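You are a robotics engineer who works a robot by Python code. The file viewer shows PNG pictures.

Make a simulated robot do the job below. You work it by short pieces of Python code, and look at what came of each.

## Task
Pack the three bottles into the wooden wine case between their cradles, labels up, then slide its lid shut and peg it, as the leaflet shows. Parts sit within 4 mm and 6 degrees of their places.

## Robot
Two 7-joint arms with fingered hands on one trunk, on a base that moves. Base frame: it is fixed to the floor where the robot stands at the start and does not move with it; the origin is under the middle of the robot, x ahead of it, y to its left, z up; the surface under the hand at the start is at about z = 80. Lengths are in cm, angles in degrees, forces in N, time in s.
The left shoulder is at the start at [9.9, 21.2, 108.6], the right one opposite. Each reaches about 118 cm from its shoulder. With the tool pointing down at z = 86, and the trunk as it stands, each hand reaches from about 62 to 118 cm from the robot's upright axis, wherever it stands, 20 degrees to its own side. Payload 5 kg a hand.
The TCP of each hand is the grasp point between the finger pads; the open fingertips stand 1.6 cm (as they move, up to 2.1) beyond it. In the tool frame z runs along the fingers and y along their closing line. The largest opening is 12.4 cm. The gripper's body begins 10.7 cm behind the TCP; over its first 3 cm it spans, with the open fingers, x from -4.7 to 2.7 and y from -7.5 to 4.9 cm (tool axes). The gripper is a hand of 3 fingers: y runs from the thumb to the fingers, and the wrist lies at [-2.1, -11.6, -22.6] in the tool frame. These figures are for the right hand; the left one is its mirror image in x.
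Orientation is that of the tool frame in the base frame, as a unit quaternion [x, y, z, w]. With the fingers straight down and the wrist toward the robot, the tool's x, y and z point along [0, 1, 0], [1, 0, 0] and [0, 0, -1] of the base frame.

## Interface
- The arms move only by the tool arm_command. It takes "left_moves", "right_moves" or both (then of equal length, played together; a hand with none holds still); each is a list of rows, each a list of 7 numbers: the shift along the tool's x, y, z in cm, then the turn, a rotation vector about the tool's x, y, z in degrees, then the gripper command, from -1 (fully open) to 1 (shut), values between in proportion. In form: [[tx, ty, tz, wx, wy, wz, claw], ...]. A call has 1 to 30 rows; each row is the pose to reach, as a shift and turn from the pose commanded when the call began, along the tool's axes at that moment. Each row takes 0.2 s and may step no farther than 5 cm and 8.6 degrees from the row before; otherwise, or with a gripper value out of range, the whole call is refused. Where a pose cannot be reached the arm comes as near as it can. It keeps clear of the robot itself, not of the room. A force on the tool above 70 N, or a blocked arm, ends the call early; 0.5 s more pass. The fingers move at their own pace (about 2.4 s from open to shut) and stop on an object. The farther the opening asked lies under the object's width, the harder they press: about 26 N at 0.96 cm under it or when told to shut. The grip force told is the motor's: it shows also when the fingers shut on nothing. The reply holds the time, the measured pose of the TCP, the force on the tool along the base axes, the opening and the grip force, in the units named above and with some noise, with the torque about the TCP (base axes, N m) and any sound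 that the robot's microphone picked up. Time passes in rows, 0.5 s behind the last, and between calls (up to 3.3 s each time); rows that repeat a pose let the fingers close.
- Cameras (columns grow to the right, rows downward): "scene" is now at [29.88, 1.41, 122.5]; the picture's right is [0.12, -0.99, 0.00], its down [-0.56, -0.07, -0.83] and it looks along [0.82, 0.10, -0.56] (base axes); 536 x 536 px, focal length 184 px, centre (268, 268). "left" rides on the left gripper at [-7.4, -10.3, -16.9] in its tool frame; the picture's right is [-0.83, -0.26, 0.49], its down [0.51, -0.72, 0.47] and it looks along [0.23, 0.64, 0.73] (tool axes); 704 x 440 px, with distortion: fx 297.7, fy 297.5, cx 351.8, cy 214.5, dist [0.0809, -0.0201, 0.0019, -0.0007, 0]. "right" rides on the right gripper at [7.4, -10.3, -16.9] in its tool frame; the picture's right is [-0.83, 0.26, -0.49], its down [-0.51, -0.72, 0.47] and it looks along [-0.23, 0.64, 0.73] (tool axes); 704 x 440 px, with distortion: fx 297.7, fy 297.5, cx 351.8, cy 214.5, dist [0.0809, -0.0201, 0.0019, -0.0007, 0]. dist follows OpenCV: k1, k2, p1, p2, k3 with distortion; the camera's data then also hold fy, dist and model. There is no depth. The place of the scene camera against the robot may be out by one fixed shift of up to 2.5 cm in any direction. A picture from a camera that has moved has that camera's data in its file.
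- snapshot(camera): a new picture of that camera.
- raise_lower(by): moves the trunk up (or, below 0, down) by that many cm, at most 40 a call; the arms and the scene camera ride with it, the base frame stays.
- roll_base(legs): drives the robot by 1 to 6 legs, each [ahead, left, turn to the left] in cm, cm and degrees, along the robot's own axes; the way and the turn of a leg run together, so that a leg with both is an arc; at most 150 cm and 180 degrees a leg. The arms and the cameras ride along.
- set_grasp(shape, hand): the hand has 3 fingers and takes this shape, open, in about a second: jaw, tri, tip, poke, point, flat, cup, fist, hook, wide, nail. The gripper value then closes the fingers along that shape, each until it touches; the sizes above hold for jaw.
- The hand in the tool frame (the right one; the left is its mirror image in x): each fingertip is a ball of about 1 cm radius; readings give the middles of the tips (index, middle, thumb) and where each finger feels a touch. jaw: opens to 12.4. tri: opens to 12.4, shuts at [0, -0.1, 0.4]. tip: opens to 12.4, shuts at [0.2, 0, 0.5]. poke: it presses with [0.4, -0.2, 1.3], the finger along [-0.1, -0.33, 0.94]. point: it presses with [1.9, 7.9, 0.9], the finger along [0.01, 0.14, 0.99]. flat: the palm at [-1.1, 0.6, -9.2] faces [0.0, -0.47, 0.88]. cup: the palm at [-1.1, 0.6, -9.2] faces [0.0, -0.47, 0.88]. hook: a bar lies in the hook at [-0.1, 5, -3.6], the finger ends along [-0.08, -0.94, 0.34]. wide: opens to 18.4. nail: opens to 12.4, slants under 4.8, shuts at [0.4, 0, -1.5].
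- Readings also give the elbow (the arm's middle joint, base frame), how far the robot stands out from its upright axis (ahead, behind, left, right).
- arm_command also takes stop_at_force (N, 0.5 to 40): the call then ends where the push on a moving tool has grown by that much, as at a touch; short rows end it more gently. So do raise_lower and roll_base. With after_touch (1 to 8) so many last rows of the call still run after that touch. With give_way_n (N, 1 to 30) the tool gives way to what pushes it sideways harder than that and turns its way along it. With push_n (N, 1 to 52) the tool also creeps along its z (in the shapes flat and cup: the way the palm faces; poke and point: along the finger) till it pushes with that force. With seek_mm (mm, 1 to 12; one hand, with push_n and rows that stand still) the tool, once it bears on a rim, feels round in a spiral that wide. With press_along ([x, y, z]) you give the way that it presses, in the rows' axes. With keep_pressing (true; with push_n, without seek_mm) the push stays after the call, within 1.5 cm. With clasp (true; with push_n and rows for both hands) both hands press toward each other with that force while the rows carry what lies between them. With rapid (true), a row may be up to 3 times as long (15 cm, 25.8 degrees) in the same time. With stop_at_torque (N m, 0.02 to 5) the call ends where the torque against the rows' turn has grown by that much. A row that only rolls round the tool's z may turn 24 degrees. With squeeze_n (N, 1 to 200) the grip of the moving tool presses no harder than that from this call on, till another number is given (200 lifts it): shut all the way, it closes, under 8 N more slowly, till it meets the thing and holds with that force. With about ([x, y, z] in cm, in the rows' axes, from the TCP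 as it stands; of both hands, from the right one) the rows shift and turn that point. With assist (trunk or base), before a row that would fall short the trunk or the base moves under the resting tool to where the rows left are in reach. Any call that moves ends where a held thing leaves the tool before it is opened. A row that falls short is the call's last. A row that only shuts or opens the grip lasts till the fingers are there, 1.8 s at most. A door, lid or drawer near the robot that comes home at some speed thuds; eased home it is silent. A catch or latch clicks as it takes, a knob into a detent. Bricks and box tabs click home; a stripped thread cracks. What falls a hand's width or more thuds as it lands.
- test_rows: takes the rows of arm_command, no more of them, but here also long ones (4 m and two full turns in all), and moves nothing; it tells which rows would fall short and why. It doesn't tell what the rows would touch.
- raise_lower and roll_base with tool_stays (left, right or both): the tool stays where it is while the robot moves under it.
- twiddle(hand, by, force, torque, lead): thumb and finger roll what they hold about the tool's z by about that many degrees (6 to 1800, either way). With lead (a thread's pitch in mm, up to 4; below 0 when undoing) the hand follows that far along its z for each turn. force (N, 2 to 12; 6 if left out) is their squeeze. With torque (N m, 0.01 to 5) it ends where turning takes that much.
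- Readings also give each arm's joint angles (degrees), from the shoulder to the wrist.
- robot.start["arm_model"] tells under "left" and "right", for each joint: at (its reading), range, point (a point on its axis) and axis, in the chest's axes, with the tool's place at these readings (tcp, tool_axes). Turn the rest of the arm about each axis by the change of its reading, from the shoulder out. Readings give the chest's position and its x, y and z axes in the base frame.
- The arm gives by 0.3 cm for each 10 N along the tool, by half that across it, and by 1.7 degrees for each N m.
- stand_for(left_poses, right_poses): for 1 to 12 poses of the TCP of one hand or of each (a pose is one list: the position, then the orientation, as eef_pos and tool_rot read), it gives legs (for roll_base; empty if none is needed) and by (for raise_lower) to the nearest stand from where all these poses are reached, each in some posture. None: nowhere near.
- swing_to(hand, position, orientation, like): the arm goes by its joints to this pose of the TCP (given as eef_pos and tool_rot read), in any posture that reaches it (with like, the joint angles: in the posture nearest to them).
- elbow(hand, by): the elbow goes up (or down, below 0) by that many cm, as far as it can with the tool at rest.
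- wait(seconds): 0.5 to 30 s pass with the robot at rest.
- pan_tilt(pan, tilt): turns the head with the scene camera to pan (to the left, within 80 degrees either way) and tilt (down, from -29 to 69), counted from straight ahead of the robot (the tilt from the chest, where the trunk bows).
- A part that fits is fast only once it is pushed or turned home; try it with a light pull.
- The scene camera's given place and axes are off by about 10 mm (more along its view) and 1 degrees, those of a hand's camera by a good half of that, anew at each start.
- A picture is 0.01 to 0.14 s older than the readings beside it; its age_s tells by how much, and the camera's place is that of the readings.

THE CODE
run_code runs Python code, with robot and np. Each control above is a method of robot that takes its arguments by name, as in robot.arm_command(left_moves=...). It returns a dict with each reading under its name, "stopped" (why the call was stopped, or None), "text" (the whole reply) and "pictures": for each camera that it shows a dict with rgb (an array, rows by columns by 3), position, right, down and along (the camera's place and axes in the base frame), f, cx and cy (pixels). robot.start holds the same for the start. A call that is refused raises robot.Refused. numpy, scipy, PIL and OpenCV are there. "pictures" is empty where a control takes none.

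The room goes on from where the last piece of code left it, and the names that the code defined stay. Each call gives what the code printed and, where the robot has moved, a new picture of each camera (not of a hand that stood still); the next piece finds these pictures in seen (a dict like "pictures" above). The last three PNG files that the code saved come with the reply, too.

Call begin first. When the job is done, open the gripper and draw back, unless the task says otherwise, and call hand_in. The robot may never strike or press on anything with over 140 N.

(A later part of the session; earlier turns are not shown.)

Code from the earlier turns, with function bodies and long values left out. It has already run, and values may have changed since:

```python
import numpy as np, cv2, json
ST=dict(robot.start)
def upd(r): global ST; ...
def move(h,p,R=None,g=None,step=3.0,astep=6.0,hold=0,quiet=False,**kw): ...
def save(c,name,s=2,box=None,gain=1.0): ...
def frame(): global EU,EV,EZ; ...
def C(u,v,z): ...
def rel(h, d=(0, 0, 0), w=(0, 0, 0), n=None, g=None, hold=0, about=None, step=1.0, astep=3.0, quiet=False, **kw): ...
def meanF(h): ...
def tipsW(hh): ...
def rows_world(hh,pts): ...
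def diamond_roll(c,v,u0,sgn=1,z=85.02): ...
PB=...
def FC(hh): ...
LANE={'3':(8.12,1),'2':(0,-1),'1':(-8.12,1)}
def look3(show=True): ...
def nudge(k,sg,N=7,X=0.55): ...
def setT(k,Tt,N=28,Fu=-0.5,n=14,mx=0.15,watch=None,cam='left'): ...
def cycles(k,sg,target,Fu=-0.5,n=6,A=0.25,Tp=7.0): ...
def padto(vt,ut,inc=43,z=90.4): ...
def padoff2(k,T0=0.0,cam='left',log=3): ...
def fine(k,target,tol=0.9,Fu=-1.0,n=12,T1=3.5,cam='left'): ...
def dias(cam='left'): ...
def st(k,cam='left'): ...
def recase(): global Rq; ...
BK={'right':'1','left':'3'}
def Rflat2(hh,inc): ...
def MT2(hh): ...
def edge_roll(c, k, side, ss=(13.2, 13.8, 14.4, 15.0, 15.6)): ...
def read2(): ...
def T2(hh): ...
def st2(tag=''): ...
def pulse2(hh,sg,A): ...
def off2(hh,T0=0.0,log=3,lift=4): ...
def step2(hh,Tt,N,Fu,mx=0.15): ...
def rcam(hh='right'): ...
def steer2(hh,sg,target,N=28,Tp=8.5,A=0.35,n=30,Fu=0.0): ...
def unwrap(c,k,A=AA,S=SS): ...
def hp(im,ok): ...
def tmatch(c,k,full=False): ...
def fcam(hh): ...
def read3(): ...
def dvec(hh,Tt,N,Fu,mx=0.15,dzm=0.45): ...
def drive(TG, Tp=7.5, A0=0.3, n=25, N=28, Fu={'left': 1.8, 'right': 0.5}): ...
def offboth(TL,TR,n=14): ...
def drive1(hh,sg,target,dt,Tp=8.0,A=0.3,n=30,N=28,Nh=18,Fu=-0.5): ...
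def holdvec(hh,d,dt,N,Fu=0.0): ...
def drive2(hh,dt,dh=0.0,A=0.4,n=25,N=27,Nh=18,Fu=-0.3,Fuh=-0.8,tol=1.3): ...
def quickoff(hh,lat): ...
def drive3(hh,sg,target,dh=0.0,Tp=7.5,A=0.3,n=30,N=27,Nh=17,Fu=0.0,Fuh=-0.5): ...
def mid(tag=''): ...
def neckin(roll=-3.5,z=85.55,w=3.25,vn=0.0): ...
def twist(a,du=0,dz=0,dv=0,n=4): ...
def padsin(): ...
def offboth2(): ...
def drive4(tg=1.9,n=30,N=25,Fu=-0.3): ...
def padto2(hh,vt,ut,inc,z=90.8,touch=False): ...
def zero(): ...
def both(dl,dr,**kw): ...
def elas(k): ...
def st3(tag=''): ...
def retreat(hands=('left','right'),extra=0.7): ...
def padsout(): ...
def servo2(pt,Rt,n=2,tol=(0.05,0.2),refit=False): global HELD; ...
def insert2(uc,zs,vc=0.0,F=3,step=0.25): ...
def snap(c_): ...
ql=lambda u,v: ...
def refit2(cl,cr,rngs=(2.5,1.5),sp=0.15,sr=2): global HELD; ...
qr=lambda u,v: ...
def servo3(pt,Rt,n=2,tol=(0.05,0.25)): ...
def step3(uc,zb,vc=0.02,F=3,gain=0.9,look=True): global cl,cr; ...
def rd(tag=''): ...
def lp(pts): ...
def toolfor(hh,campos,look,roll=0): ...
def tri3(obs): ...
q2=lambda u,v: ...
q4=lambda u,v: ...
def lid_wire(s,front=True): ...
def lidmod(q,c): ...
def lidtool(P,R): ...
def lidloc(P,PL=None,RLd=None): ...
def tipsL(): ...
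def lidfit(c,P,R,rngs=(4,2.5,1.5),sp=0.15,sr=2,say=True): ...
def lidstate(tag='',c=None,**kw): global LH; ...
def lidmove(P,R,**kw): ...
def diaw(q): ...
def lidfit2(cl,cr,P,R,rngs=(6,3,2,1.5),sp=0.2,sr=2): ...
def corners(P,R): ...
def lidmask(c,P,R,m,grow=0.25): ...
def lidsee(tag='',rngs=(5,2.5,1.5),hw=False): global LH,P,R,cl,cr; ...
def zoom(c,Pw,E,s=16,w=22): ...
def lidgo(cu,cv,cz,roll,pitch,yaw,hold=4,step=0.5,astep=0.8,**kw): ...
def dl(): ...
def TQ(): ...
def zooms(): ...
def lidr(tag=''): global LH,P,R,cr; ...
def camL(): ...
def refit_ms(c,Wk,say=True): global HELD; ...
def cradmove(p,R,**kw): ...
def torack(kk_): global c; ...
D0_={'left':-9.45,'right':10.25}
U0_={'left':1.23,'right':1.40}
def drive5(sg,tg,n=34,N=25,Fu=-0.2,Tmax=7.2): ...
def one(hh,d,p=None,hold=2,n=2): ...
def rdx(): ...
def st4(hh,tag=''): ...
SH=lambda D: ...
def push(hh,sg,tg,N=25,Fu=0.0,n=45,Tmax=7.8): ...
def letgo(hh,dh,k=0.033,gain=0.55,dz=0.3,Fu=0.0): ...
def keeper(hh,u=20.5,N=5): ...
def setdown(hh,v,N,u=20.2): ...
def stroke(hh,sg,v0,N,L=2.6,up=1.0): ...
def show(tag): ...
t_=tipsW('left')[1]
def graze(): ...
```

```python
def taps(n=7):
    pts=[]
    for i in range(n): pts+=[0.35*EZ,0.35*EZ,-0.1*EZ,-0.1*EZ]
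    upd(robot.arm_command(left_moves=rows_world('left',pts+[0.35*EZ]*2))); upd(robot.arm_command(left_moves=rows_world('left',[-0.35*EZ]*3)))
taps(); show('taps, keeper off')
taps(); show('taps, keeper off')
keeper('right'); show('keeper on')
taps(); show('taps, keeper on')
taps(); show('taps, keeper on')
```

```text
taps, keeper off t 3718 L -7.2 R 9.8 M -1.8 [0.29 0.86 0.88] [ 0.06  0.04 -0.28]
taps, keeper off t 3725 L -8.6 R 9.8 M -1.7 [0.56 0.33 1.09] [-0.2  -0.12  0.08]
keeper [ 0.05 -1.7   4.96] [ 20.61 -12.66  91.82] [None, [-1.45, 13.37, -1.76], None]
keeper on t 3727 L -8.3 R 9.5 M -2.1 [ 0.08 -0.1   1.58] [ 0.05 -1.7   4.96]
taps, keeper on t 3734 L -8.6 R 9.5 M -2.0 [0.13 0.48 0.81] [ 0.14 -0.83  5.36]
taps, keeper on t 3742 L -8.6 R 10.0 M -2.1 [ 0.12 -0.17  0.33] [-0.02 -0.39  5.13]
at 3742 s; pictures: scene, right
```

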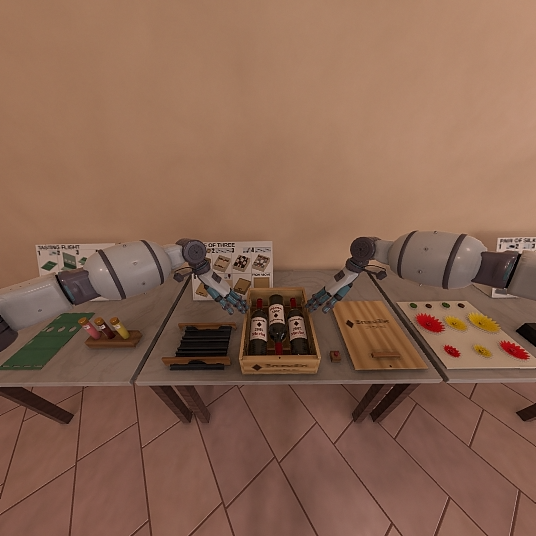

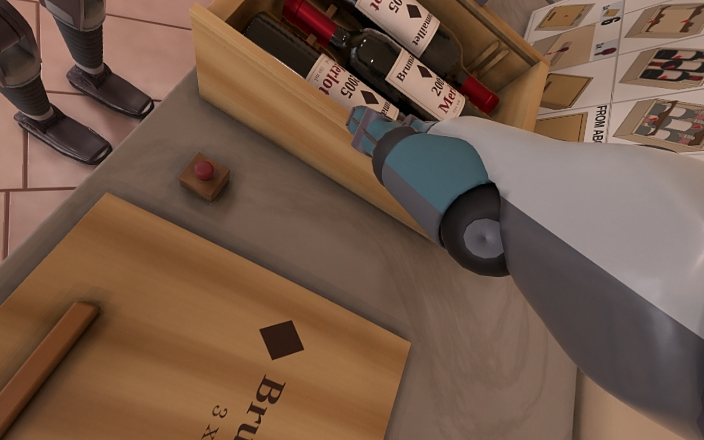

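```python
def over(hh,v,inc=48):
    t_=tipsW(hh)[1]
    if t_[2]<92.8: rel(hh,(93-t_[2])*EZ,quiet=True)
    move(hh,C(20.2,v,92.6)-Rflat2(hh,inc)@MT2(hh),Rflat2(hh,inc),hold=1,quiet=True)
over('left',7.3)
for i in range(5):
    d_=stroke('left',1,7.3,11,up=1.08)
    if d_>-6: break
t_=tipsW('left')[1]; rel('left',(93-t_[2])*EZ,quiet=True); t_=tipsW('left')[1]
rel('left',(12.7-t_[1])*EV+(92.3-t_[2])*EZ,hold=3,quiet=True); show('over rim')
for i in range(8):
    r=rel('left',-0.08*EZ,n=1,hold=3,quiet=True)
    if r.get('left_touch'): break
show('touch')
taps(); show('taps, keeper on')
taps(); show('taps, keeper on')
```

```text
stroke N 7.5 T -2.4 | d -9.3 -> -7.9 u 1.18 | other 9.8 M -1.8 keeper 4.9 
stroke N 7.6 T -0.9 | d -7.1 -> -7.8 u 1.13 | other 9.7 M -2.1 keeper 5.6 
stroke N 8.0 T -2.2 | d -8.2 -> -7.8 u 1.13 | other 9.7 M -2.0 keeper 4.3 
stroke N 9.9 T -4.3 | d -9.2 -> -9.0 u 1.13 | other 9.7 M -2.0 keeper 4.9 
stroke N 11.1 T -5.4 | d -10.0 -> -8.9 u 1.13 | other 9.7 M -2.2 keeper 5.2 
over rim t 3768 L -9.2 R 9.5 M -1.9 [-0.38 -0.36  0.  ] [0.02 0.05 5.95]
touch t 3773 L -9.1 R 9.7 M -2.0 [-0.05  0.01  0.82] [-0.43 -0.44  5.49]
taps, keeper on t 3780 L -8.9 R 9.9 M -2.2 [-0.01  0.1   0.41] [-0.17  0.57  5.08]
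taps, keeper on t 3787 L -9.0 R 9.4 M -2.0 [0.25 0.16 0.52] [-0.31 -1.24  6.17]
at 3787 s; pictures: scene
```

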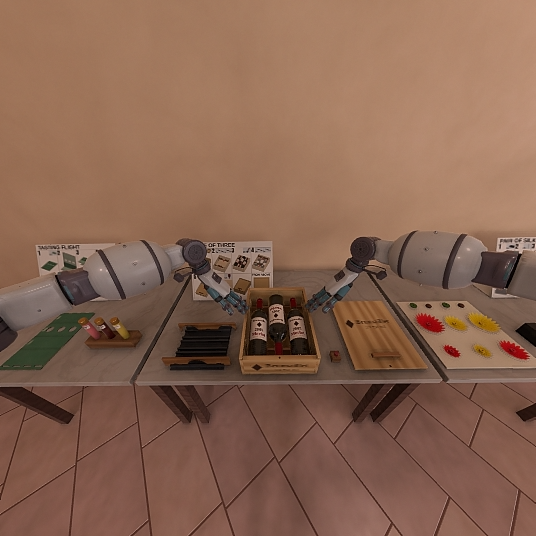

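```python
def push2(hh,sg,tg=1.2,N=25,Fu=0.0,n=50,Tmax=7.6,fine=-3.4,verbose=True):
    D=st4(hh,'start'); A=0.22; loaded=False; last=0; stall=0
    for i in range(n):
        pr=sg*D['c']; F=meanF(hh); Tk=sg*T2(hh)
        if F[2]>12 and pr>tg: print('   done'); break
        if sg*(tipsW(hh)[1][1]-LANE[BK[hh]][0])>1.2: print('   off top'); break
        loaded=loaded or abs(F[2]-N)<2.5; pu=None
        if not loaded: mv,ok=dvec(hh,sg*3.0,N,Fu,mx=0.12)
        else:
            mv,ok=dvec(hh,T2(hh),N,Fu,mx=0.0,dzm=0.15)
            if pr<fine:
                s=0.08 if Tk<4 else 0.05 if Tk<Tmax-1 else 0.02 if Tk<Tmax else 0
                if Tk>Tmax-1.4 and last<0.4: pu=sg*A
            else:
                s=0 if last>0.5 else 0.04 if Tk<3 else 0.02 if Tk<Tmax else 0
                if stall>=3 and Tk>4.5: pu=sg*0.15; stall=1
            mv=mv+sg*s*EV
        r=one(hh,mv,pu)
        if r['stopped']: print('FORCE STOP',r['stopped']); zero(); break
        D0=D; D=st4(hh,'P' if pu else ' '); last=sg*(D['c']-D0['c']); stall=stall+1 if last<0.25 else 0
        if pu and pr<fine: A=min(A+0.04,0.4) if last<0.3 else max(A-0.05,0.15)
    return D
over('left',7.3,47); padto2('left',7.35,20.1,47); zero()
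D=push2('left',1)
D=letgo('left',float(np.clip(D['c']-1.2,-0.3,3)))
```

```text
start N -0 Fu 0.0 v 7.30 T 0.1 | d -9.4 u 1.13 ev 0.00| other 8.1 M -1.8
  N -0 Fu 0.4 v 7.34 T 0.2 | d -9.3 u 1.13 ev 0.04| other 8.2 M -1.9
  N 2 Fu 0.5 v 7.15 T -1.0 | d -9.5 u 1.13 ev -0.15| other 8.2 M -2.0
  N 5 Fu 0.8 v 7.22 T -1.3 | d -9.5 u 1.08 ev -0.28| other 8.1 M -2.0
  N 8 Fu 0.6 v 7.36 T -0.4 | d -9.1 u 1.13 ev -0.34| other 8.0 M -1.9
  N 12 Fu 0.7 v 7.52 T 0.9 | d -8.7 u 1.18 ev -0.38| other 8.3 M -1.9
  N 15 Fu 0.8 v 7.51 T 1.3 | d -8.7 u 1.13 ev -0.55| other 8.5 M -1.7
  N 19 Fu 0.4 v 7.34 T 1.0 | d -8.6 u 1.13 ev -0.87| other 8.1 M -1.8
  N 22 Fu 0.6 v 7.45 T 2.8 | d -8.5 u 1.13 ev -0.90| other 8.2 M -1.4
  N 23 Fu 1.3 v 7.51 T 3.2 | d -8.1 u 1.08 ev -0.88| other 8.4 M -1.2
  N 24 Fu 0.7 v 7.59 T 4.2 | d -7.6 u 1.13 ev -0.90| other 8.6 M -1.4
  N 24 Fu 0.3 v 7.77 T 5.5 | d -7.2 u 1.13 ev -0.77| other 8.5 M -1.3
  N 25 Fu 0.1 v 7.82 T 6.0 | d -5.6 u 1.08 ev -0.77| other 8.7 M -0.9
  N 24 Fu 0.7 v 7.66 T 5.3 | d -5.1 u 1.13 ev -0.98| other 8.6 M -1.0
  N 24 Fu 0.2 v 7.68 T 5.1 | d -4.9 u 1.13 ev -1.01| other 8.5 M -1.0
  N 24 Fu 0.1 v 7.80 T 7.0 | d -4.5 u 1.08 ev -0.94| other 8.5 M -1.0
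  N 24 Fu 0.3 v 7.84 T 6.4 | d -4.2 u 1.13 ev -0.92| other 8.6 M -1.0
P N 24 Fu 0.2 v 7.84 T 7.6 | d -3.7 u 1.13 ev -0.97| other 8.6 M -1.0
  N 25 Fu -0.5 v 8.03 T 8.2 | d -3.8 u 1.13 ev -0.80| other 8.7 M -0.8
P N 23 Fu -0.1 v 7.96 T 8.9 | d -3.4 u 1.13 ev -0.87| other 8.7 M -0.8
P N 25 Fu 0.1 v 7.91 T 5.8 | d -3.3 u 1.13 ev -0.93| other 8.6 M -0.9
  N 25 Fu -0.5 v 7.86 T 7.1 | d -3.2 u 1.13 ev -1.01| other 8.9 M -0.8
  N 25 Fu 0.1 v 7.91 T 5.8 | d -3.1 u 1.13 ev -0.98| other 8.7 M -0.9
P N 24 Fu 0.3 v 7.97 T 6.3 | d -1.4 u 1.18 ev -0.94| other 8.9 M -0.7
  N 26 Fu 0.4 v 8.17 T 5.6 | d 2.3 u 1.13 ev -0.73| other 8.8 M -1.0
   done
rel N 26 Fu 0.4 v 8.17 T 5.6 | d 3.1 u 1.13 ev -0.73| other 8.7 M -0.9
  - N 26 Fu -0.3 v 8.32 T 0.6 | d -0.0 u 1.13 ev -0.38| other 8.7 M -0.9
  - N 23 Fu 0.3 v 8.26 T 0.9 | d 0.4 u 1.13 ev -0.40| other 8.6 M -1.1
  - N 21 Fu 0.0 v 8.22 T 0.7 | d 0.1 u 1.13 ev -0.39| other 8.4 M -1.5
  - N 19 Fu 0.3 v 8.27 T 0.9 | d -0.4 u 1.08 ev -0.29| other 8.6 M -1.3
  - N 17 Fu 0.6 v 8.43 T 1.2 | d 3.0 u 1.08 ev -0.11| other 8.1 M -1.5
  - N 15 Fu -0.2 v 8.24 T -0.0 | d -0.7 u 1.13 ev -0.16| other 8.1 M -1.6
  - N 12 Fu 0.1 v 8.06 T -0.8 | d -1.6 u 1.08 ev -0.32| other 8.4 M -1.6
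  - N 10 Fu 0.4 v 8.32 T 1.4 | d -0.0 u 1.08 ev -0.07| other 8.5 M -1.6
  - N 7 Fu 0.5 v 8.35 T 0.5 | d -1.4 u 1.03 ev -0.01| other 8.4 M -1.5
  - N 4 Fu 0.4 v 8.37 T 0.8 | d 1.9 u 1.08 ev 0.01| other 8.2 M -1.6
  - N 0 Fu 0.1 v 8.39 T -0.1 | d 3.7 u 1.03 ev 0.18| other 8.2 M -1.6
off N 0 Fu 0.1 v 8.28 T 0.2 | d 4.0 u 1.03 ev 0.07| other 8.6 M -1.4
at 3860 s; pictures: scene, left
```

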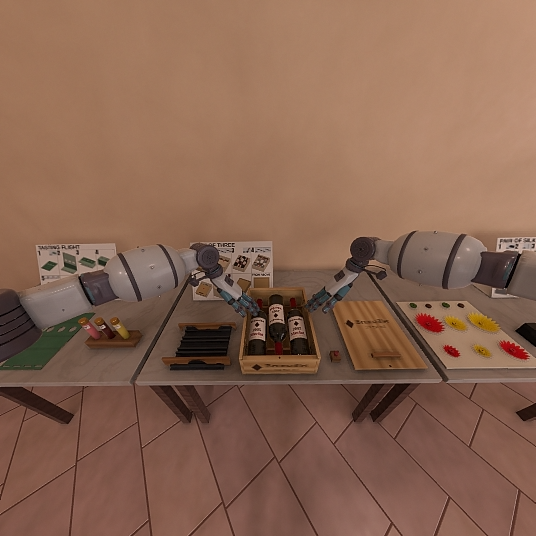

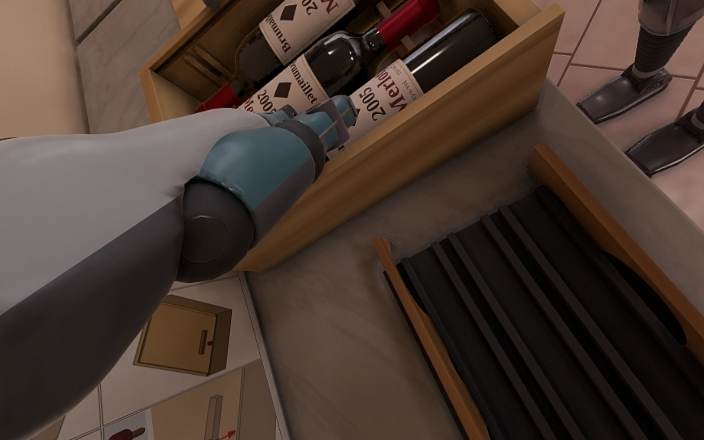

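```python
t_=tipsW('left')[1]; rel('left',(93-t_[2])*EZ,quiet=True); t_=tipsW('left')[1]
rel('left',(12.7-t_[1])*EV+(92.3-t_[2])*EZ,hold=3,quiet=True); show('over rim')
for i in range(8):
    r=rel('left',-0.08*EZ,n=1,hold=3,quiet=True)
    if r.get('left_touch'): break
show('touch')
taps(); show('taps, keeper on')
taps(); show('taps, keeper on')
rel('left',1.0*EZ,n=1,hold=1,quiet=True)
vs=padsout()
```

```text
over rim t 3863 L 5.2 R 9.6 M -1.7 [-0.03  0.12 -0.13] [-0.42 -0.27  5.84]
touch t 3869 L 5.5 R 9.8 M -1.8 [0.48 0.38 1.15] [-0.52  0.21  5.13]
taps, keeper on t 3876 L 5.5 R 9.9 M -1.7 [-0.11 -0.08  0.42] [0.21 0.71 4.63]
taps, keeper on t 3883 L 5.6 R 9.9 M -1.8 [-0.13 -0.22  0.28] [ 0.14 -0.2   4.57]
5 177 med 0.32 [53.99 10.35  8.4 ]
2.5 153 med 0.22 [53.99 10.34  8.39]
1.5 170 med 0.23 [54.   10.33  8.39]
dia R/L [4.7 4.1] 3 u 1.00 v_body 8.22 v_neck 7.89 roll 4.4 z 85.01 | psi 2.9
dia R/L [10.  10.1] 2 u 31.60 v_body 0.22 v_neck -0.19 roll 8.8 z 85.02 | psi 5.4
dia R/L [12.  11.6] 1 u 1.37 v_body -8.18 v_neck -7.94 roll 11.0 z 84.96 | psi 11.9
at 3892 s; pictures: scene, right, left
```

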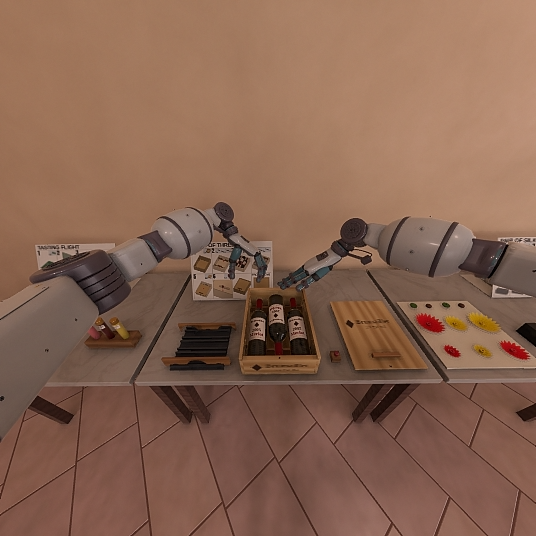

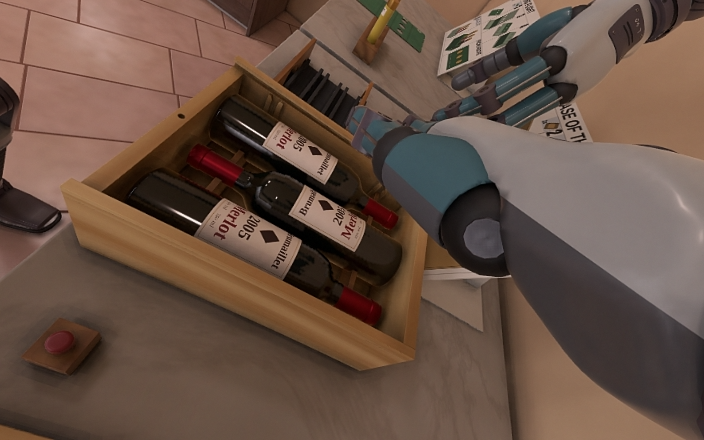

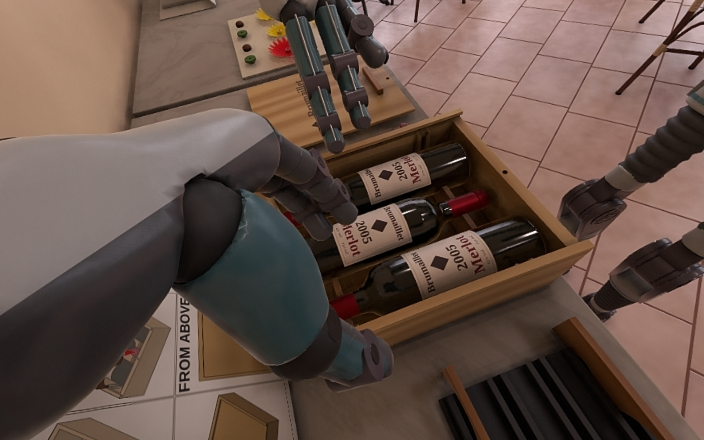

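```python
import inspect
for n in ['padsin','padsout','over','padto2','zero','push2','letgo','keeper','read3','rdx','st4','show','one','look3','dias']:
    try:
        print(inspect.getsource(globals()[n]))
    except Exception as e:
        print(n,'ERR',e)
print(D0_,U0_)
```

```text
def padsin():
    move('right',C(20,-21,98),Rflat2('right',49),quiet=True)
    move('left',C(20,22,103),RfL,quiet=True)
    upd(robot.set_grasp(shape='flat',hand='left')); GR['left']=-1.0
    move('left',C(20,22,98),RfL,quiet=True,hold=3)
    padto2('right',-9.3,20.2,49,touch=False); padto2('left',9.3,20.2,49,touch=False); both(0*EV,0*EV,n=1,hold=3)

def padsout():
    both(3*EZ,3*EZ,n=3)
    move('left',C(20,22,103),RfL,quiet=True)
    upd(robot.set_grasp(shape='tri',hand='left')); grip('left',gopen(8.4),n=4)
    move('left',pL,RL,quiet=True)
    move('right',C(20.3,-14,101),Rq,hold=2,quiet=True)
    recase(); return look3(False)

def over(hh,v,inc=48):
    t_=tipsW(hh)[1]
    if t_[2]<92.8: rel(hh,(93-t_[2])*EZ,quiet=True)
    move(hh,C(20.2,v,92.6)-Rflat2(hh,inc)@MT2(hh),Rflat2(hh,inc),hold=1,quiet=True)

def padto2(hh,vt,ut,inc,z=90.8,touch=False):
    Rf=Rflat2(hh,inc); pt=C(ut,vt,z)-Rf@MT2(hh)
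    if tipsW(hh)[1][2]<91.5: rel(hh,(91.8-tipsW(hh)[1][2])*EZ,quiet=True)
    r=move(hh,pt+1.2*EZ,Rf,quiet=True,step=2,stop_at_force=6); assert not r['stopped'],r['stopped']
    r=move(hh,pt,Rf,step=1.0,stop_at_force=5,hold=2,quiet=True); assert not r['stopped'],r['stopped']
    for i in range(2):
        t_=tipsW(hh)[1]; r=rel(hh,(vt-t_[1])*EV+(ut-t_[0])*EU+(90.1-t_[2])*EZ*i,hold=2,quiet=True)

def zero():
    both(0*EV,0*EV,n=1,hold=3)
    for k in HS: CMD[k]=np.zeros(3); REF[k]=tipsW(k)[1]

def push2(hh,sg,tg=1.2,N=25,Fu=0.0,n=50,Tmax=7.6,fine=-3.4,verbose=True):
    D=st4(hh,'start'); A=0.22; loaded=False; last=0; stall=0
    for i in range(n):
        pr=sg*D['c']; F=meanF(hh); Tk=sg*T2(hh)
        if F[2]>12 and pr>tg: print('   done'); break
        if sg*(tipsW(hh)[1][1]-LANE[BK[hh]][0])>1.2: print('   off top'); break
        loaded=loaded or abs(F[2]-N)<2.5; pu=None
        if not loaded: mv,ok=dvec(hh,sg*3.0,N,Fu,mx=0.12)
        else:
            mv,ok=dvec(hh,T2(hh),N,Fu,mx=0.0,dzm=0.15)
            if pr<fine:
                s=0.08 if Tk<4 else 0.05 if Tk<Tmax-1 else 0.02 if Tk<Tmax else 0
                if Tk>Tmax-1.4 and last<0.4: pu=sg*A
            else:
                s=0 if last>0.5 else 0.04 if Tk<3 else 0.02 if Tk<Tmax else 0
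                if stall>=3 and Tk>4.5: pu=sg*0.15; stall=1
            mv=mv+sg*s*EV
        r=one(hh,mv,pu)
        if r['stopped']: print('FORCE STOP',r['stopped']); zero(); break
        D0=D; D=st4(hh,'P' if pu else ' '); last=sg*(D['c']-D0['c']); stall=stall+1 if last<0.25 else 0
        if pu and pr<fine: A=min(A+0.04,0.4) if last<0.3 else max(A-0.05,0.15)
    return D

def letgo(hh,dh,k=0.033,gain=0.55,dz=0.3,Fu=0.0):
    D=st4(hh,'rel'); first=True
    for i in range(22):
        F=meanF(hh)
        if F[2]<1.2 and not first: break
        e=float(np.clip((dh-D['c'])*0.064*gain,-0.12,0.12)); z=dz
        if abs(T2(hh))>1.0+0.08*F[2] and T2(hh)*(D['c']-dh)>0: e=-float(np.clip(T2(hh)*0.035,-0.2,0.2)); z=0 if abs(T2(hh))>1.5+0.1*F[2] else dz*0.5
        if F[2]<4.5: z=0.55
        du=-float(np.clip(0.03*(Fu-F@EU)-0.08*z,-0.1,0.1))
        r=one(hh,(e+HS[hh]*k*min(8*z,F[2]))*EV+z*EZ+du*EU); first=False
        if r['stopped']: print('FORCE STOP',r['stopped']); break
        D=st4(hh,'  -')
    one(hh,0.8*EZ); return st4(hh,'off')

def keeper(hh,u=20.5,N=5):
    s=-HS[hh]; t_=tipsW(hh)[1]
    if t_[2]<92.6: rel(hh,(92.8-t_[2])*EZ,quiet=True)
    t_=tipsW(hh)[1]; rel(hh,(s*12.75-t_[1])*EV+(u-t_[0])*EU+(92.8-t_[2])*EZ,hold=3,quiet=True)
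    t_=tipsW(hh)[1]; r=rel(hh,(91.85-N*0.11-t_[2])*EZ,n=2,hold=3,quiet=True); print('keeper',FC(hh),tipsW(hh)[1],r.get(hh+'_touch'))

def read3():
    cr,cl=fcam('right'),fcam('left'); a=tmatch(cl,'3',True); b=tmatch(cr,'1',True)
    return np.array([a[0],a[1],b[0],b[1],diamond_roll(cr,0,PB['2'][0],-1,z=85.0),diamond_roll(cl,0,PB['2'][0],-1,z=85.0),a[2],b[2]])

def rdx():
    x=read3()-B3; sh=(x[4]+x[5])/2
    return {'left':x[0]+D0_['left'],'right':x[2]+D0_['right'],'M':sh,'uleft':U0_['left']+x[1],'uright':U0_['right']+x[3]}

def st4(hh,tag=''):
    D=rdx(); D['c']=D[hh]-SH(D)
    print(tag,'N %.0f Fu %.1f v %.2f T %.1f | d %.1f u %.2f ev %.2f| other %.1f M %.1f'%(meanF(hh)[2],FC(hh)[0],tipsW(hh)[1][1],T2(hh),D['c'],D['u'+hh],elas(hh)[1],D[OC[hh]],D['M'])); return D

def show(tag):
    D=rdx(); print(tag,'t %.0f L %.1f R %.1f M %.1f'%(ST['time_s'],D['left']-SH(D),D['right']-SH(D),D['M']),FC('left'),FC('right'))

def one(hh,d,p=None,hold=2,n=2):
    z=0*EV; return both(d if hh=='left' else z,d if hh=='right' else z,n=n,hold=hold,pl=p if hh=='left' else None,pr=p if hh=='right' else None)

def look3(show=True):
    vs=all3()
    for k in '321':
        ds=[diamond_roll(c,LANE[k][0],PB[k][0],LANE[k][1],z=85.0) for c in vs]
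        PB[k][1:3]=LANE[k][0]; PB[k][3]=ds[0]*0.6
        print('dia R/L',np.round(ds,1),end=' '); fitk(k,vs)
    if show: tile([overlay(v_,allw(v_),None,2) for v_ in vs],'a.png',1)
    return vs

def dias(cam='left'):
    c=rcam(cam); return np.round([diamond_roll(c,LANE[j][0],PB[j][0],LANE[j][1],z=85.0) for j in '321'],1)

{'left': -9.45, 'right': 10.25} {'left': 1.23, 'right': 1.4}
at 3892 s; pictures: none, as the robot has not moved
```

```python
cl,cr=rcam('left'),rcam('right'); cs=rcam('scene')
save(cl['rgb'],'a.png') if False else None
from PIL import Image
Image.fromarray(cl['rgb']).save('a.png'); Image.fromarray(cr['rgb']).save('b.png'); Image.fromarray(cs['rgb']).save('c.png')
print(ST['time_s'])
```

```text
Traceback (most recent call last):
  File "code132", line 3, in vw
    c=view(hh); c['mask']=mRb if hh=='right' else mLb; return c
  File "code39", line 5, in view
    c=_view(h,name)
  File "code21", line 15, in view
    c=snap(h); c=fix(c,h,eef=pose(h))
                             ~~~~^^^
  File "code3", line 10, in pose
    return np.array(ST[h+'_eef_pos'],float),Rot.from_quat(ST[h+'_tool_rot']).as_matrix()
                    ~~^^^^^^^^^^^^^^
KeyError: 'scene_eef_pos'
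at 3892 s; pictures: none, as the robot has not moved
```

```python
from PIL import Image
cl,cr=rcam('left'),rcam('right')
Image.fromarray(cl['rgb']).save('a.png'); Image.fromarray(cr['rgb']).save('b.png')
r=robot.snapshot(camera='scene'); Image.fromarray(r['pictures']['scene']['rgb']).save('c.png')
print(ST['time_s'])
```

```text
3892.4
at 3892 s; pictures: a.png, b.png, c.png
```

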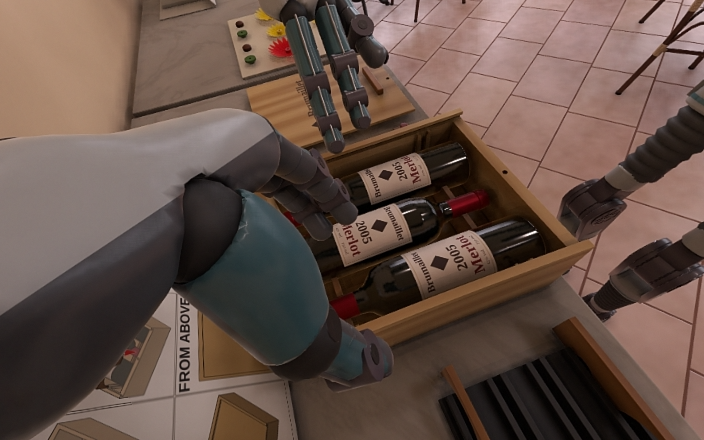

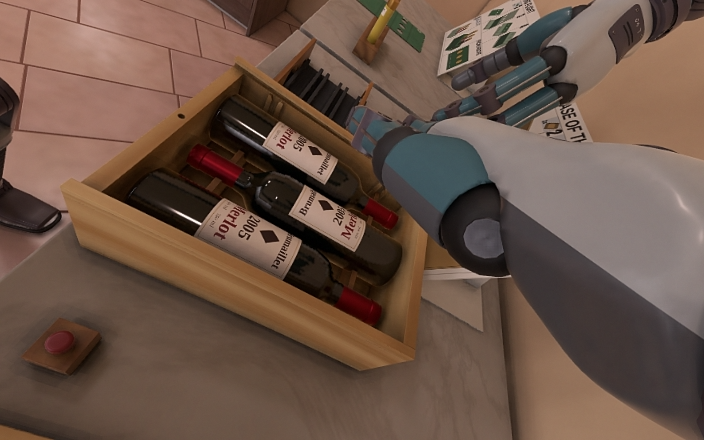

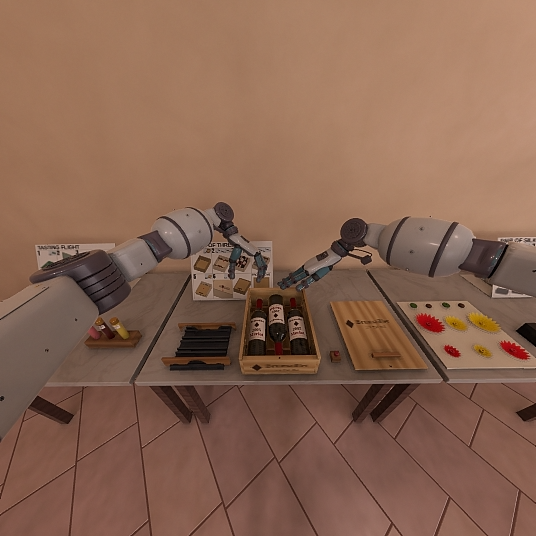

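```python
padsin()
B3=np.mean([read3() for i in range(3)],0); print(B3)
D0_={'left':5.0,'right':10.0}; U0_={'left':1.00,'right':1.37}
show('in')
print(tipsW('left'),tipsW('right'))
```

```text
[ 3.12  1.15 12.38  1.42 10.49  9.58  0.96  0.87]
in t 3909 L 5.0 R 10.0 M -0.0 [0.03 0.02 0.03] [ 0.11 -0.05 -0.01]
[[17.33 10.12 90.94]
 [20.38  9.24 90.05]
 [13.78 13.8  95.37]] [[ 17.    -9.48  91.2 ]
 [ 20.03  -9.39  89.86]
 [ 13.48 -13.03  95.63]]
at 3909 s; pictures: scene, right, left
```

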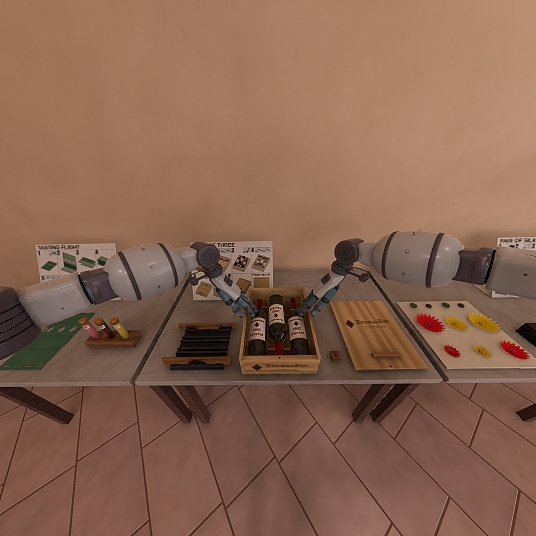

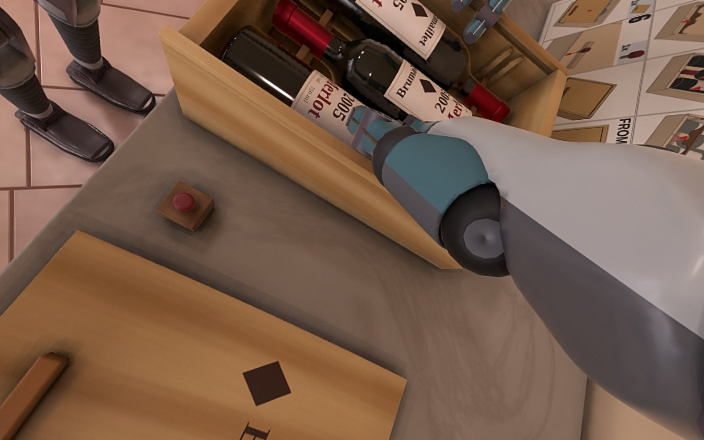

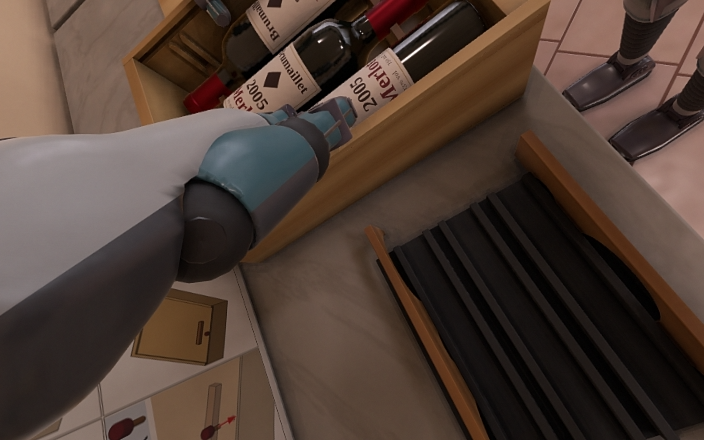

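```python
import linecache
ks=sorted([k for k in linecache.cache if k.startswith('code')],key=lambda s:int(s[4:]))
keeper('right'); show('keeper on')
over('left',8.8,47); padto2('left',8.8,20.1,47); zero()
D=push2('left',-1,tg=0.5,Fu=-1.2,n=40)
```

```text
keeper [-0.05 -1.43  3.25] [ 20.31 -11.99  91.9 ] None
keeper on t 3915 L 5.3 R 9.9 M -0.2 [0.26 0.03 0.24] [-0.05 -1.43  3.25]
start N 0 Fu -0.0 v 8.84 T -0.3 | d 5.8 u 0.95 ev 0.00| other 9.1 M -0.7
  N 0 Fu -0.1 v 8.79 T 0.1 | d 5.7 u 1.00 ev -0.05| other 9.2 M -0.6
  N 2 Fu 0.6 v 8.80 T -0.3 | d 4.8 u 0.95 ev -0.04| other 9.0 M -0.6
  N 6 Fu 0.2 v 8.75 T -0.6 | d 0.9 u 0.95 ev -0.07| other 9.7 M -0.4
  N 9 Fu 0.2 v 8.41 T -1.7 | d -0.1 u 1.00 ev -0.37| other 9.5 M -0.8
  N 13 Fu -0.1 v 8.49 T -1.6 | d -1.5 u 0.95 ev -0.29| other 9.0 M -1.2
   done
at 3933 s; pictures: scene, right, left
```

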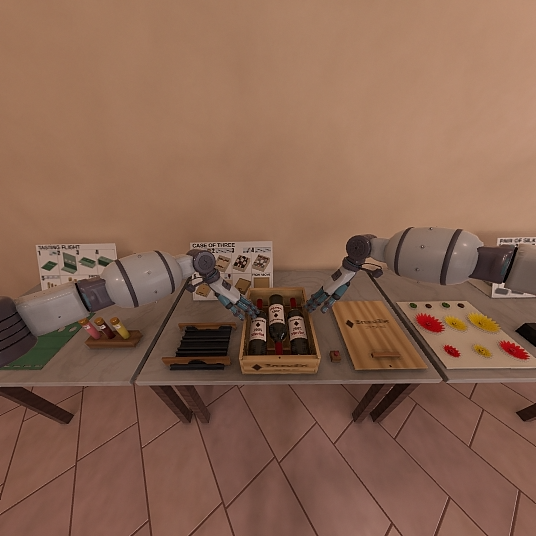

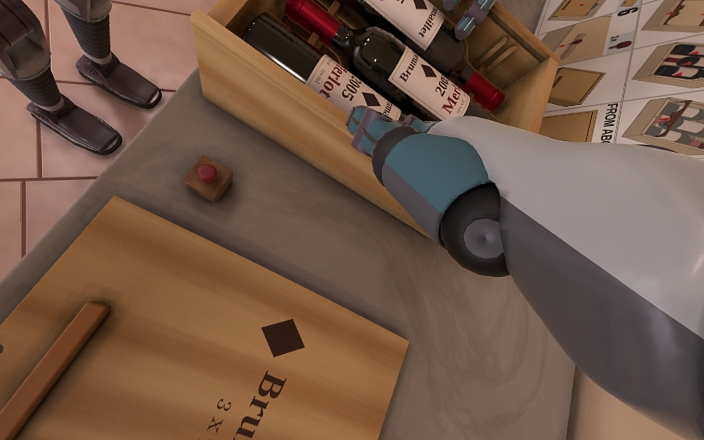

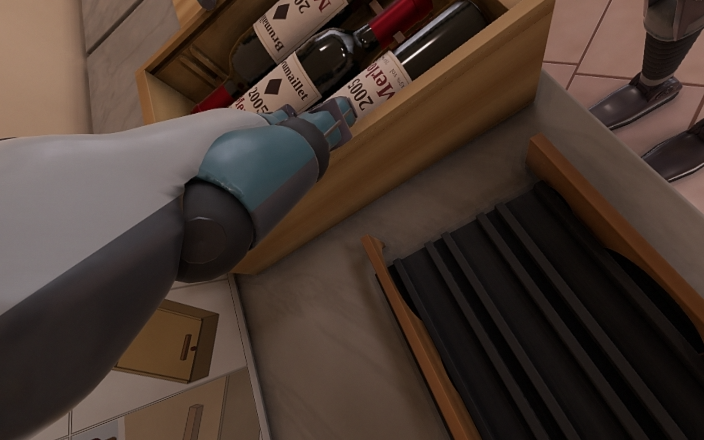

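```python
def axial(hh,ut,dh=0.0,N=13,n=25,s=0.06,Fmax=8):
    D=st4(hh,'ax'); sg=np.sign(ut-D['u'+hh])
    for i in range(n):
        F=meanF(hh)
        if sg*(ut-D['u'+hh])<=0.03: print('   there'); break
        dz=float(np.clip((N-F[2])*0.05,-0.12,0.12)) if abs(F[2]-N)>1.5 else 0
        e=float(np.clip((dh-D['c'])*0.064*0.4,-0.05,0.05))
        du=sg*s if abs(F@EU)<Fmax else 0
        r=one(hh,du*EU+e*EV-dz*EZ)
        if r['stopped']: print('STOP',r['stopped']); break
        D=st4(hh,'  a')
        if abs(D['c']-dh)>4: print('roll off'); break
        if du==0: print('force cap'); break
    return D
D=axial('left',1.33,dh=0.0,n=14)
print(FC('left'),FC('right'),tipsW('left')[1])
```

```text
ax N 13 Fu -0.1 v 8.49 T -1.6 | d -1.5 u 0.95 ev -0.29| other 8.9 M -1.3
  a N 12 Fu -0.1 v 8.45 T -0.1 | d -1.4 u 0.95 ev -0.37| other 8.2 M -1.5
  a N 13 Fu -0.4 v 8.45 T 0.5 | d 2.4 u 0.95 ev -0.40| other 8.2 M -1.7
  a N 13 Fu -0.8 v 8.60 T -0.6 | d -1.1 u 1.05 ev -0.20| other 7.9 M -2.0
  a N 13 Fu -0.6 v 8.59 T 0.0 | d 2.1 u 1.05 ev -0.24| other 7.7 M -2.2
  a N 12 Fu -0.3 v 8.58 T 0.6 | d -0.8 u 1.10 ev -0.19| other 7.5 M -2.4
  a N 12 Fu -0.8 v 8.55 T 0.8 | d -0.7 u 1.20 ev -0.25| other 7.6 M -2.5
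  a N 12 Fu -0.8 v 8.60 T 0.2 | d 1.2 u 1.25 ev -0.22| other 7.3 M -2.7
  a N 13 Fu -0.9 v 8.58 T -0.5 | d -0.6 u 1.30 ev -0.20| other 7.5 M -2.5
  a N 13 Fu -1.2 v 8.60 T -0.4 | d -0.8 u 1.30 ev -0.20| other 7.7 M -2.5
  a N 13 Fu -1.1 v 8.53 T -0.2 | d -0.9 u 1.30 ev -0.29| other 7.7 M -2.3
  a N 12 Fu -2.1 v 8.53 T 0.1 | d 1.0 u 1.30 ev -0.31| other 7.4 M -2.6
  a N 13 Fu -1.6 v 8.51 T -0.3 | d -0.8 u 1.35 ev -0.31| other 7.3 M -2.6
   there
[-1.55  1.75 12.56] [-0.34  0.29  0.44] [20.69  8.51 89.18]
at 3958 s; pictures: scene, left
```

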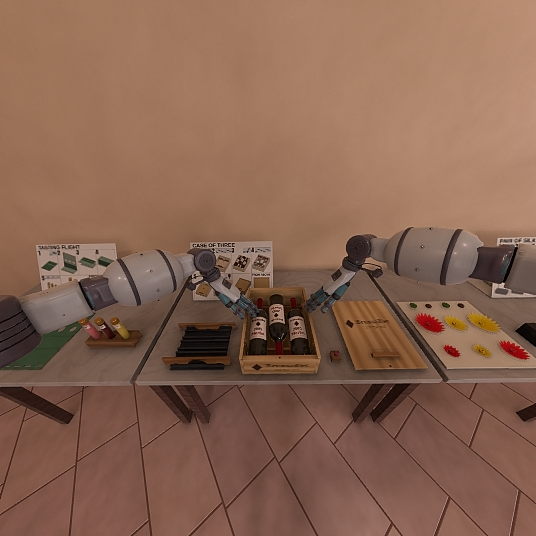

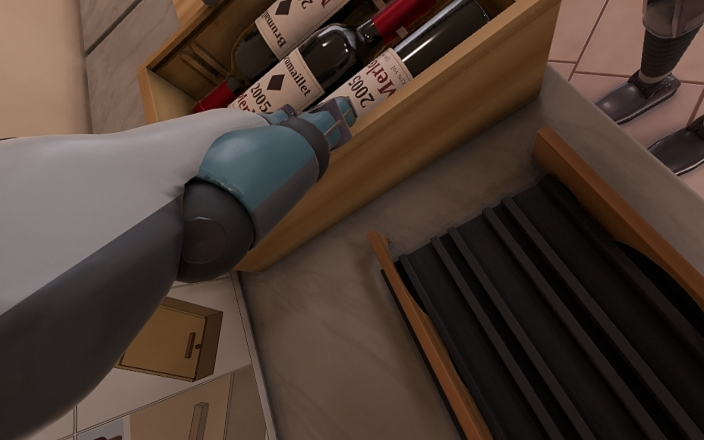

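```python
r=rel('right',-0.55*EZ,n=1,hold=3,quiet=True); print(FC('right'),tipsW('right')[1])
D=letgo('left',0.0)
show('off')
```

```text
[0.1  0.61 3.18] [ 20.37 -11.79  91.67]
rel N 12 Fu -1.3 v 8.50 T -0.7 | d -1.0 u 1.35 ev -0.32| other 7.8 M -2.5
  - N 10 Fu -1.2 v 8.53 T -0.1 | d -0.9 u 1.35 ev -0.24| other 7.9 M -2.5
  - N 7 Fu -1.1 v 8.71 T 0.4 | d -0.7 u 1.35 ev -0.01| other 7.6 M -2.6
  - N 5 Fu 0.1 v 8.82 T 0.5 | d -0.8 u 1.35 ev 0.15| other 7.4 M -2.8
  - N 3 Fu 0.1 v 8.58 T -0.3 | d -0.9 u 1.35 ev -0.03| other 7.6 M -2.4
  - N 0 Fu 0.1 v 8.64 T 0.0 | d -1.6 u 1.35 ev 0.10| other 7.9 M -2.5
off N 0 Fu 0.3 v 8.46 T 0.5 | d -1.9 u 1.35 ev -0.09| other 7.7 M -2.5
off t 3972 L -2.3 R 9.2 M -2.4 [ 0.28 -0.44  0.14] [0.01 1.21 5.07]
at 3975 s; pictures: scene, right, left
```

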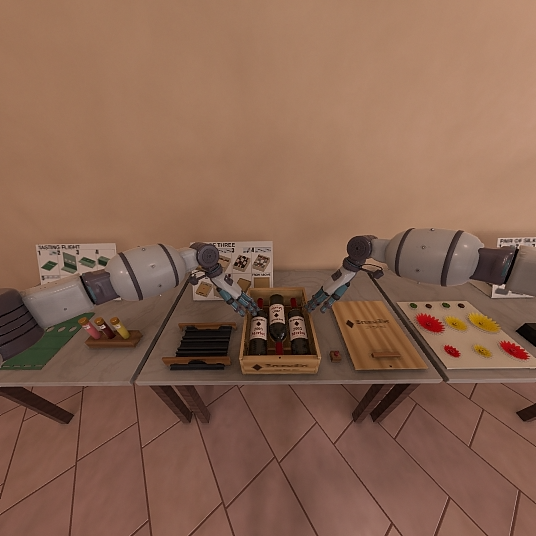

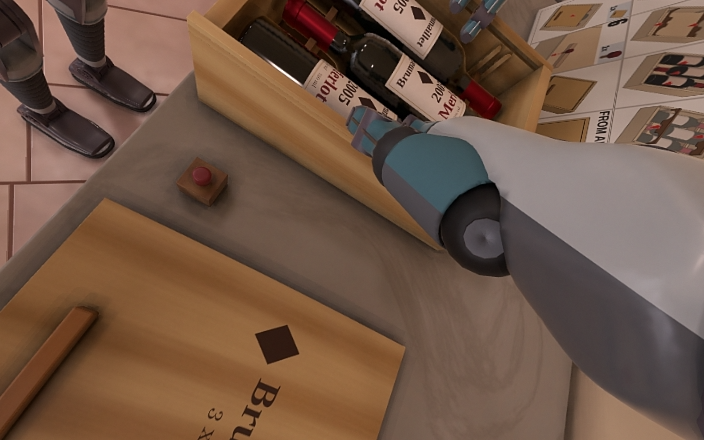

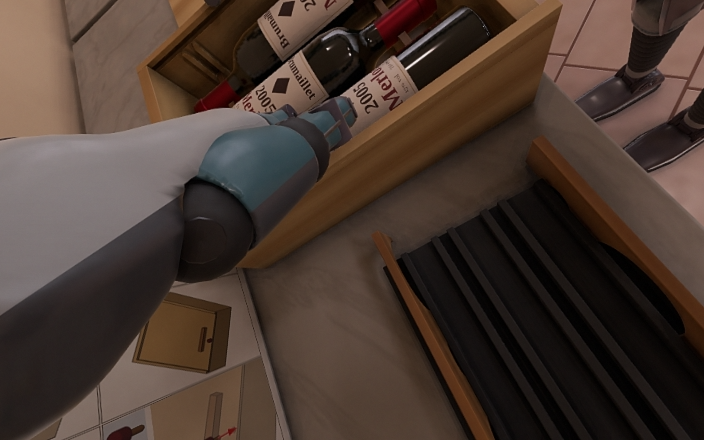

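```python
keeper('left',N=7); 
rel('right',1.6*EZ,n=1,hold=1,quiet=True); show('swap')
over('right',-7.3,47); padto2('right',-7.35,20.1,47); zero(); show('pad')
D=push2('right',-1,tg=0.0,Fu=0.0,n=40)
print(FC('left'))
```

```text
keeper [-0.45  3.17  7.96] [20.49 12.54 91.8 ] [None, [1.57, 13.4, -1.71], None]
swap t 3984 L -4.8 R 9.8 M -2.4 [-0.45  3.17  7.96] [0.08 2.01 4.86]
pad t 3990 L -4.9 R 9.9 M -2.2 [-0.78  1.67  7.4 ] [-0.07 -0.06  0.17]
start N 0 Fu -0.1 v -7.33 T 0.1 | d 9.9 u 1.32 ev 0.00| other -6.7 M -2.2
  N -0 Fu 0.2 v -7.40 T -0.2 | d 9.8 u 1.32 ev -0.06| other -6.7 M -2.3
  N 2 Fu -0.1 v -7.32 T 0.3 | d 10.0 u 1.37 ev 0.01| other -6.7 M -2.3
  N 4 Fu 0.3 v -7.31 T 0.4 | d 9.4 u 1.32 ev 0.18| other -6.7 M -2.5
  N 8 Fu 0.1 v -7.14 T 0.1 | d 8.9 u 1.32 ev 0.53| other -6.7 M -2.4
  N 12 Fu 0.5 v -7.30 T -0.8 | d 8.0 u 1.32 ev 0.58| other -6.7 M -2.5
  N 16 Fu 0.5 v -7.17 T 0.4 | d 8.8 u 1.32 ev 0.89| other -6.8 M -2.7
  N 18 Fu 0.5 v -7.25 T -1.7 | d 6.5 u 1.32 ev 1.02| other -6.9 M -2.7
  N 22 Fu 0.3 v -7.25 T -1.2 | d 6.6 u 1.32 ev 1.15| other -6.9 M -2.8
  N 23 Fu 0.1 v -7.48 T -5.4 | d 6.4 u 1.32 ev 1.03| other -6.8 M -2.7
  N 24 Fu 0.3 v -7.52 T -6.8 | d 5.5 u 1.32 ev 1.06| other -6.9 M -2.5
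  N 24 Fu 0.8 v -7.49 T -7.5 | d 5.5 u 1.32 ev 1.11| other -6.8 M -2.6
P N 25 Fu -0.1 v -7.71 T -8.2 | d 4.6 u 1.37 ev 0.91| other -6.8 M -2.6
  N 25 Fu 0.1 v -7.76 T -8.7 | d 4.0 u 1.32 ev 0.85| other -6.7 M -2.7
  N 25 Fu 0.0 v -7.74 T -9.0 | d 3.7 u 1.32 ev 0.88| other -6.8 M -2.8
P N 25 Fu 0.7 v -7.76 T -8.8 | d 3.5 u 1.37 ev 0.86| other -6.8 M -2.5
P N 26 Fu -0.3 v -7.75 T -6.6 | d 1.9 u 1.32 ev 0.87| other -7.4 M -2.7
  N 27 Fu -0.1 v -7.80 T -7.2 | d 0.9 u 1.32 ev 0.82| other -8.1 M -2.5
  N 25 Fu 0.3 v -7.72 T -5.2 | d 0.7 u 1.32 ev 0.88| other -8.7 M -2.6
  N 25 Fu -0.8 v -7.91 T -5.7 | d -0.3 u 1.32 ev 0.71| other -9.0 M -2.8
   done
[ 1.04 -0.91  5.16]
at 4014 s; pictures: scene, right, left
```

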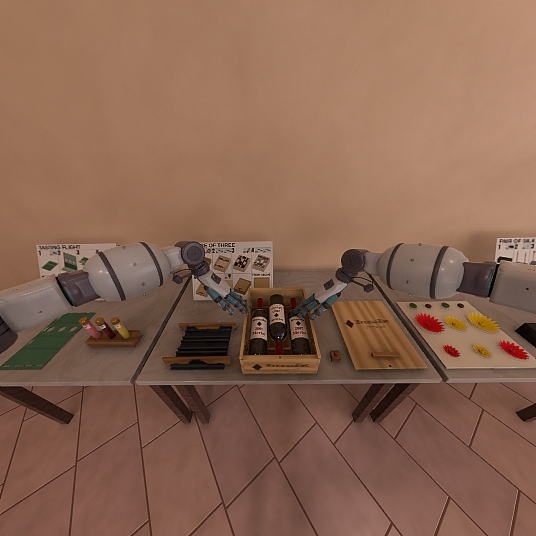

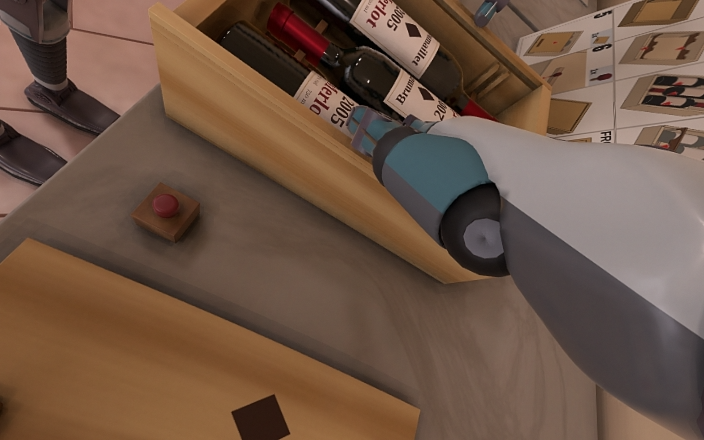

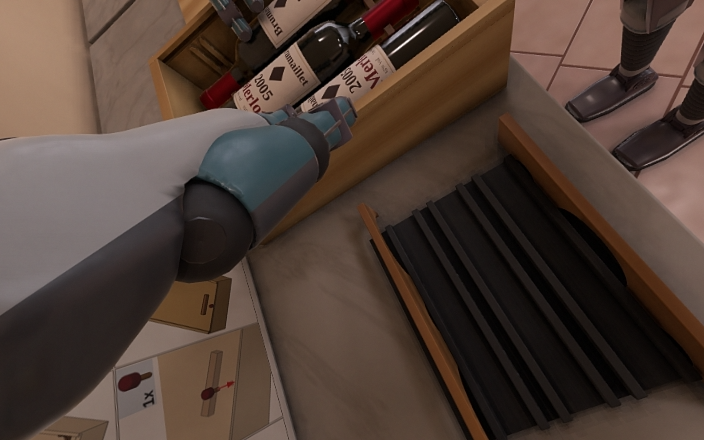

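```python
D=letgo('right',0.8)
show('off'); print(tipsW('left')[1])
def xd():
    cr,cl=fcam('right'),fcam('left')
    print('L from right cam %.1f | R from left cam %.1f | M %.1f %.1f'%(diamond_roll(cr,LANE['3'][0],1.35,1,z=85.0),diamond_roll(cl,LANE['1'][0],1.35,1,z=85.0),diamond_roll(cr,0,PB['2'][0],-1,z=85.0),diamond_roll(cl,0,PB['2'][0],-1,z=85.0)))
    return cr,cl
cr,cl=xd()
```

```text
rel N 25 Fu -0.8 v -7.91 T -5.7 | d -0.3 u 1.32 ev 0.71| other -9.0 M -2.9
  - N 24 Fu -1.1 v -7.89 T -2.6 | d -0.6 u 1.32 ev 0.53| other -9.9 M -2.7
  - N 24 Fu -0.6 v -7.94 T -0.8 | d -2.3 u 1.37 ev 0.36| other -11.3 M -2.6
  - N 21 Fu -1.0 v -7.72 T 1.3 | d 1.6 u 1.37 ev 0.38| other -11.4 M -2.7
  - N 19 Fu 0.1 v -7.65 T 1.6 | d 2.6 u 1.42 ev 0.41| other -11.4 M -2.4
  - N 16 Fu 0.0 v -7.64 T 0.9 | d -0.9 u 1.37 ev 0.40| other -11.4 M -2.6
  - N 13 Fu 0.6 v -7.66 T 0.9 | d 3.1 u 1.32 ev 0.24| other -11.3 M -2.8
  - N 12 Fu 0.5 v -7.61 T 0.9 | d 0.8 u 1.32 ev 0.30| other -11.3 M -2.4
  - N 8 Fu -0.1 v -7.69 T 0.3 | d 0.1 u 1.32 ev 0.13| other -11.3 M -2.5
  - N 6 Fu -0.5 v -7.66 T 0.0 | d 0.4 u 1.37 ev 0.06| other -11.4 M -2.4
  - N 4 Fu -0.2 v -7.59 T -0.3 | d 0.3 u 1.37 ev 0.04| other -11.5 M -2.4
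  - N 1 Fu -0.0 v -7.59 T -0.3 | d 4.2 u 1.37 ev -0.11| other -11.3 M -2.3
off N 0 Fu 0.3 v -7.57 T 0.5 | d 4.5 u 1.37 ev -0.08| other -11.4 M -2.2
off t 4044 L -9.6 R 4.5 M -2.2 [-0.75  1.34  7.1 ] [ 0.35 -0.42  0.4 ]
[20.48 12.56 91.81]
L from right cam -11.8 | R from left cam 1.2 | M 7.7 8.1
at 4044 s; pictures: scene, right
```

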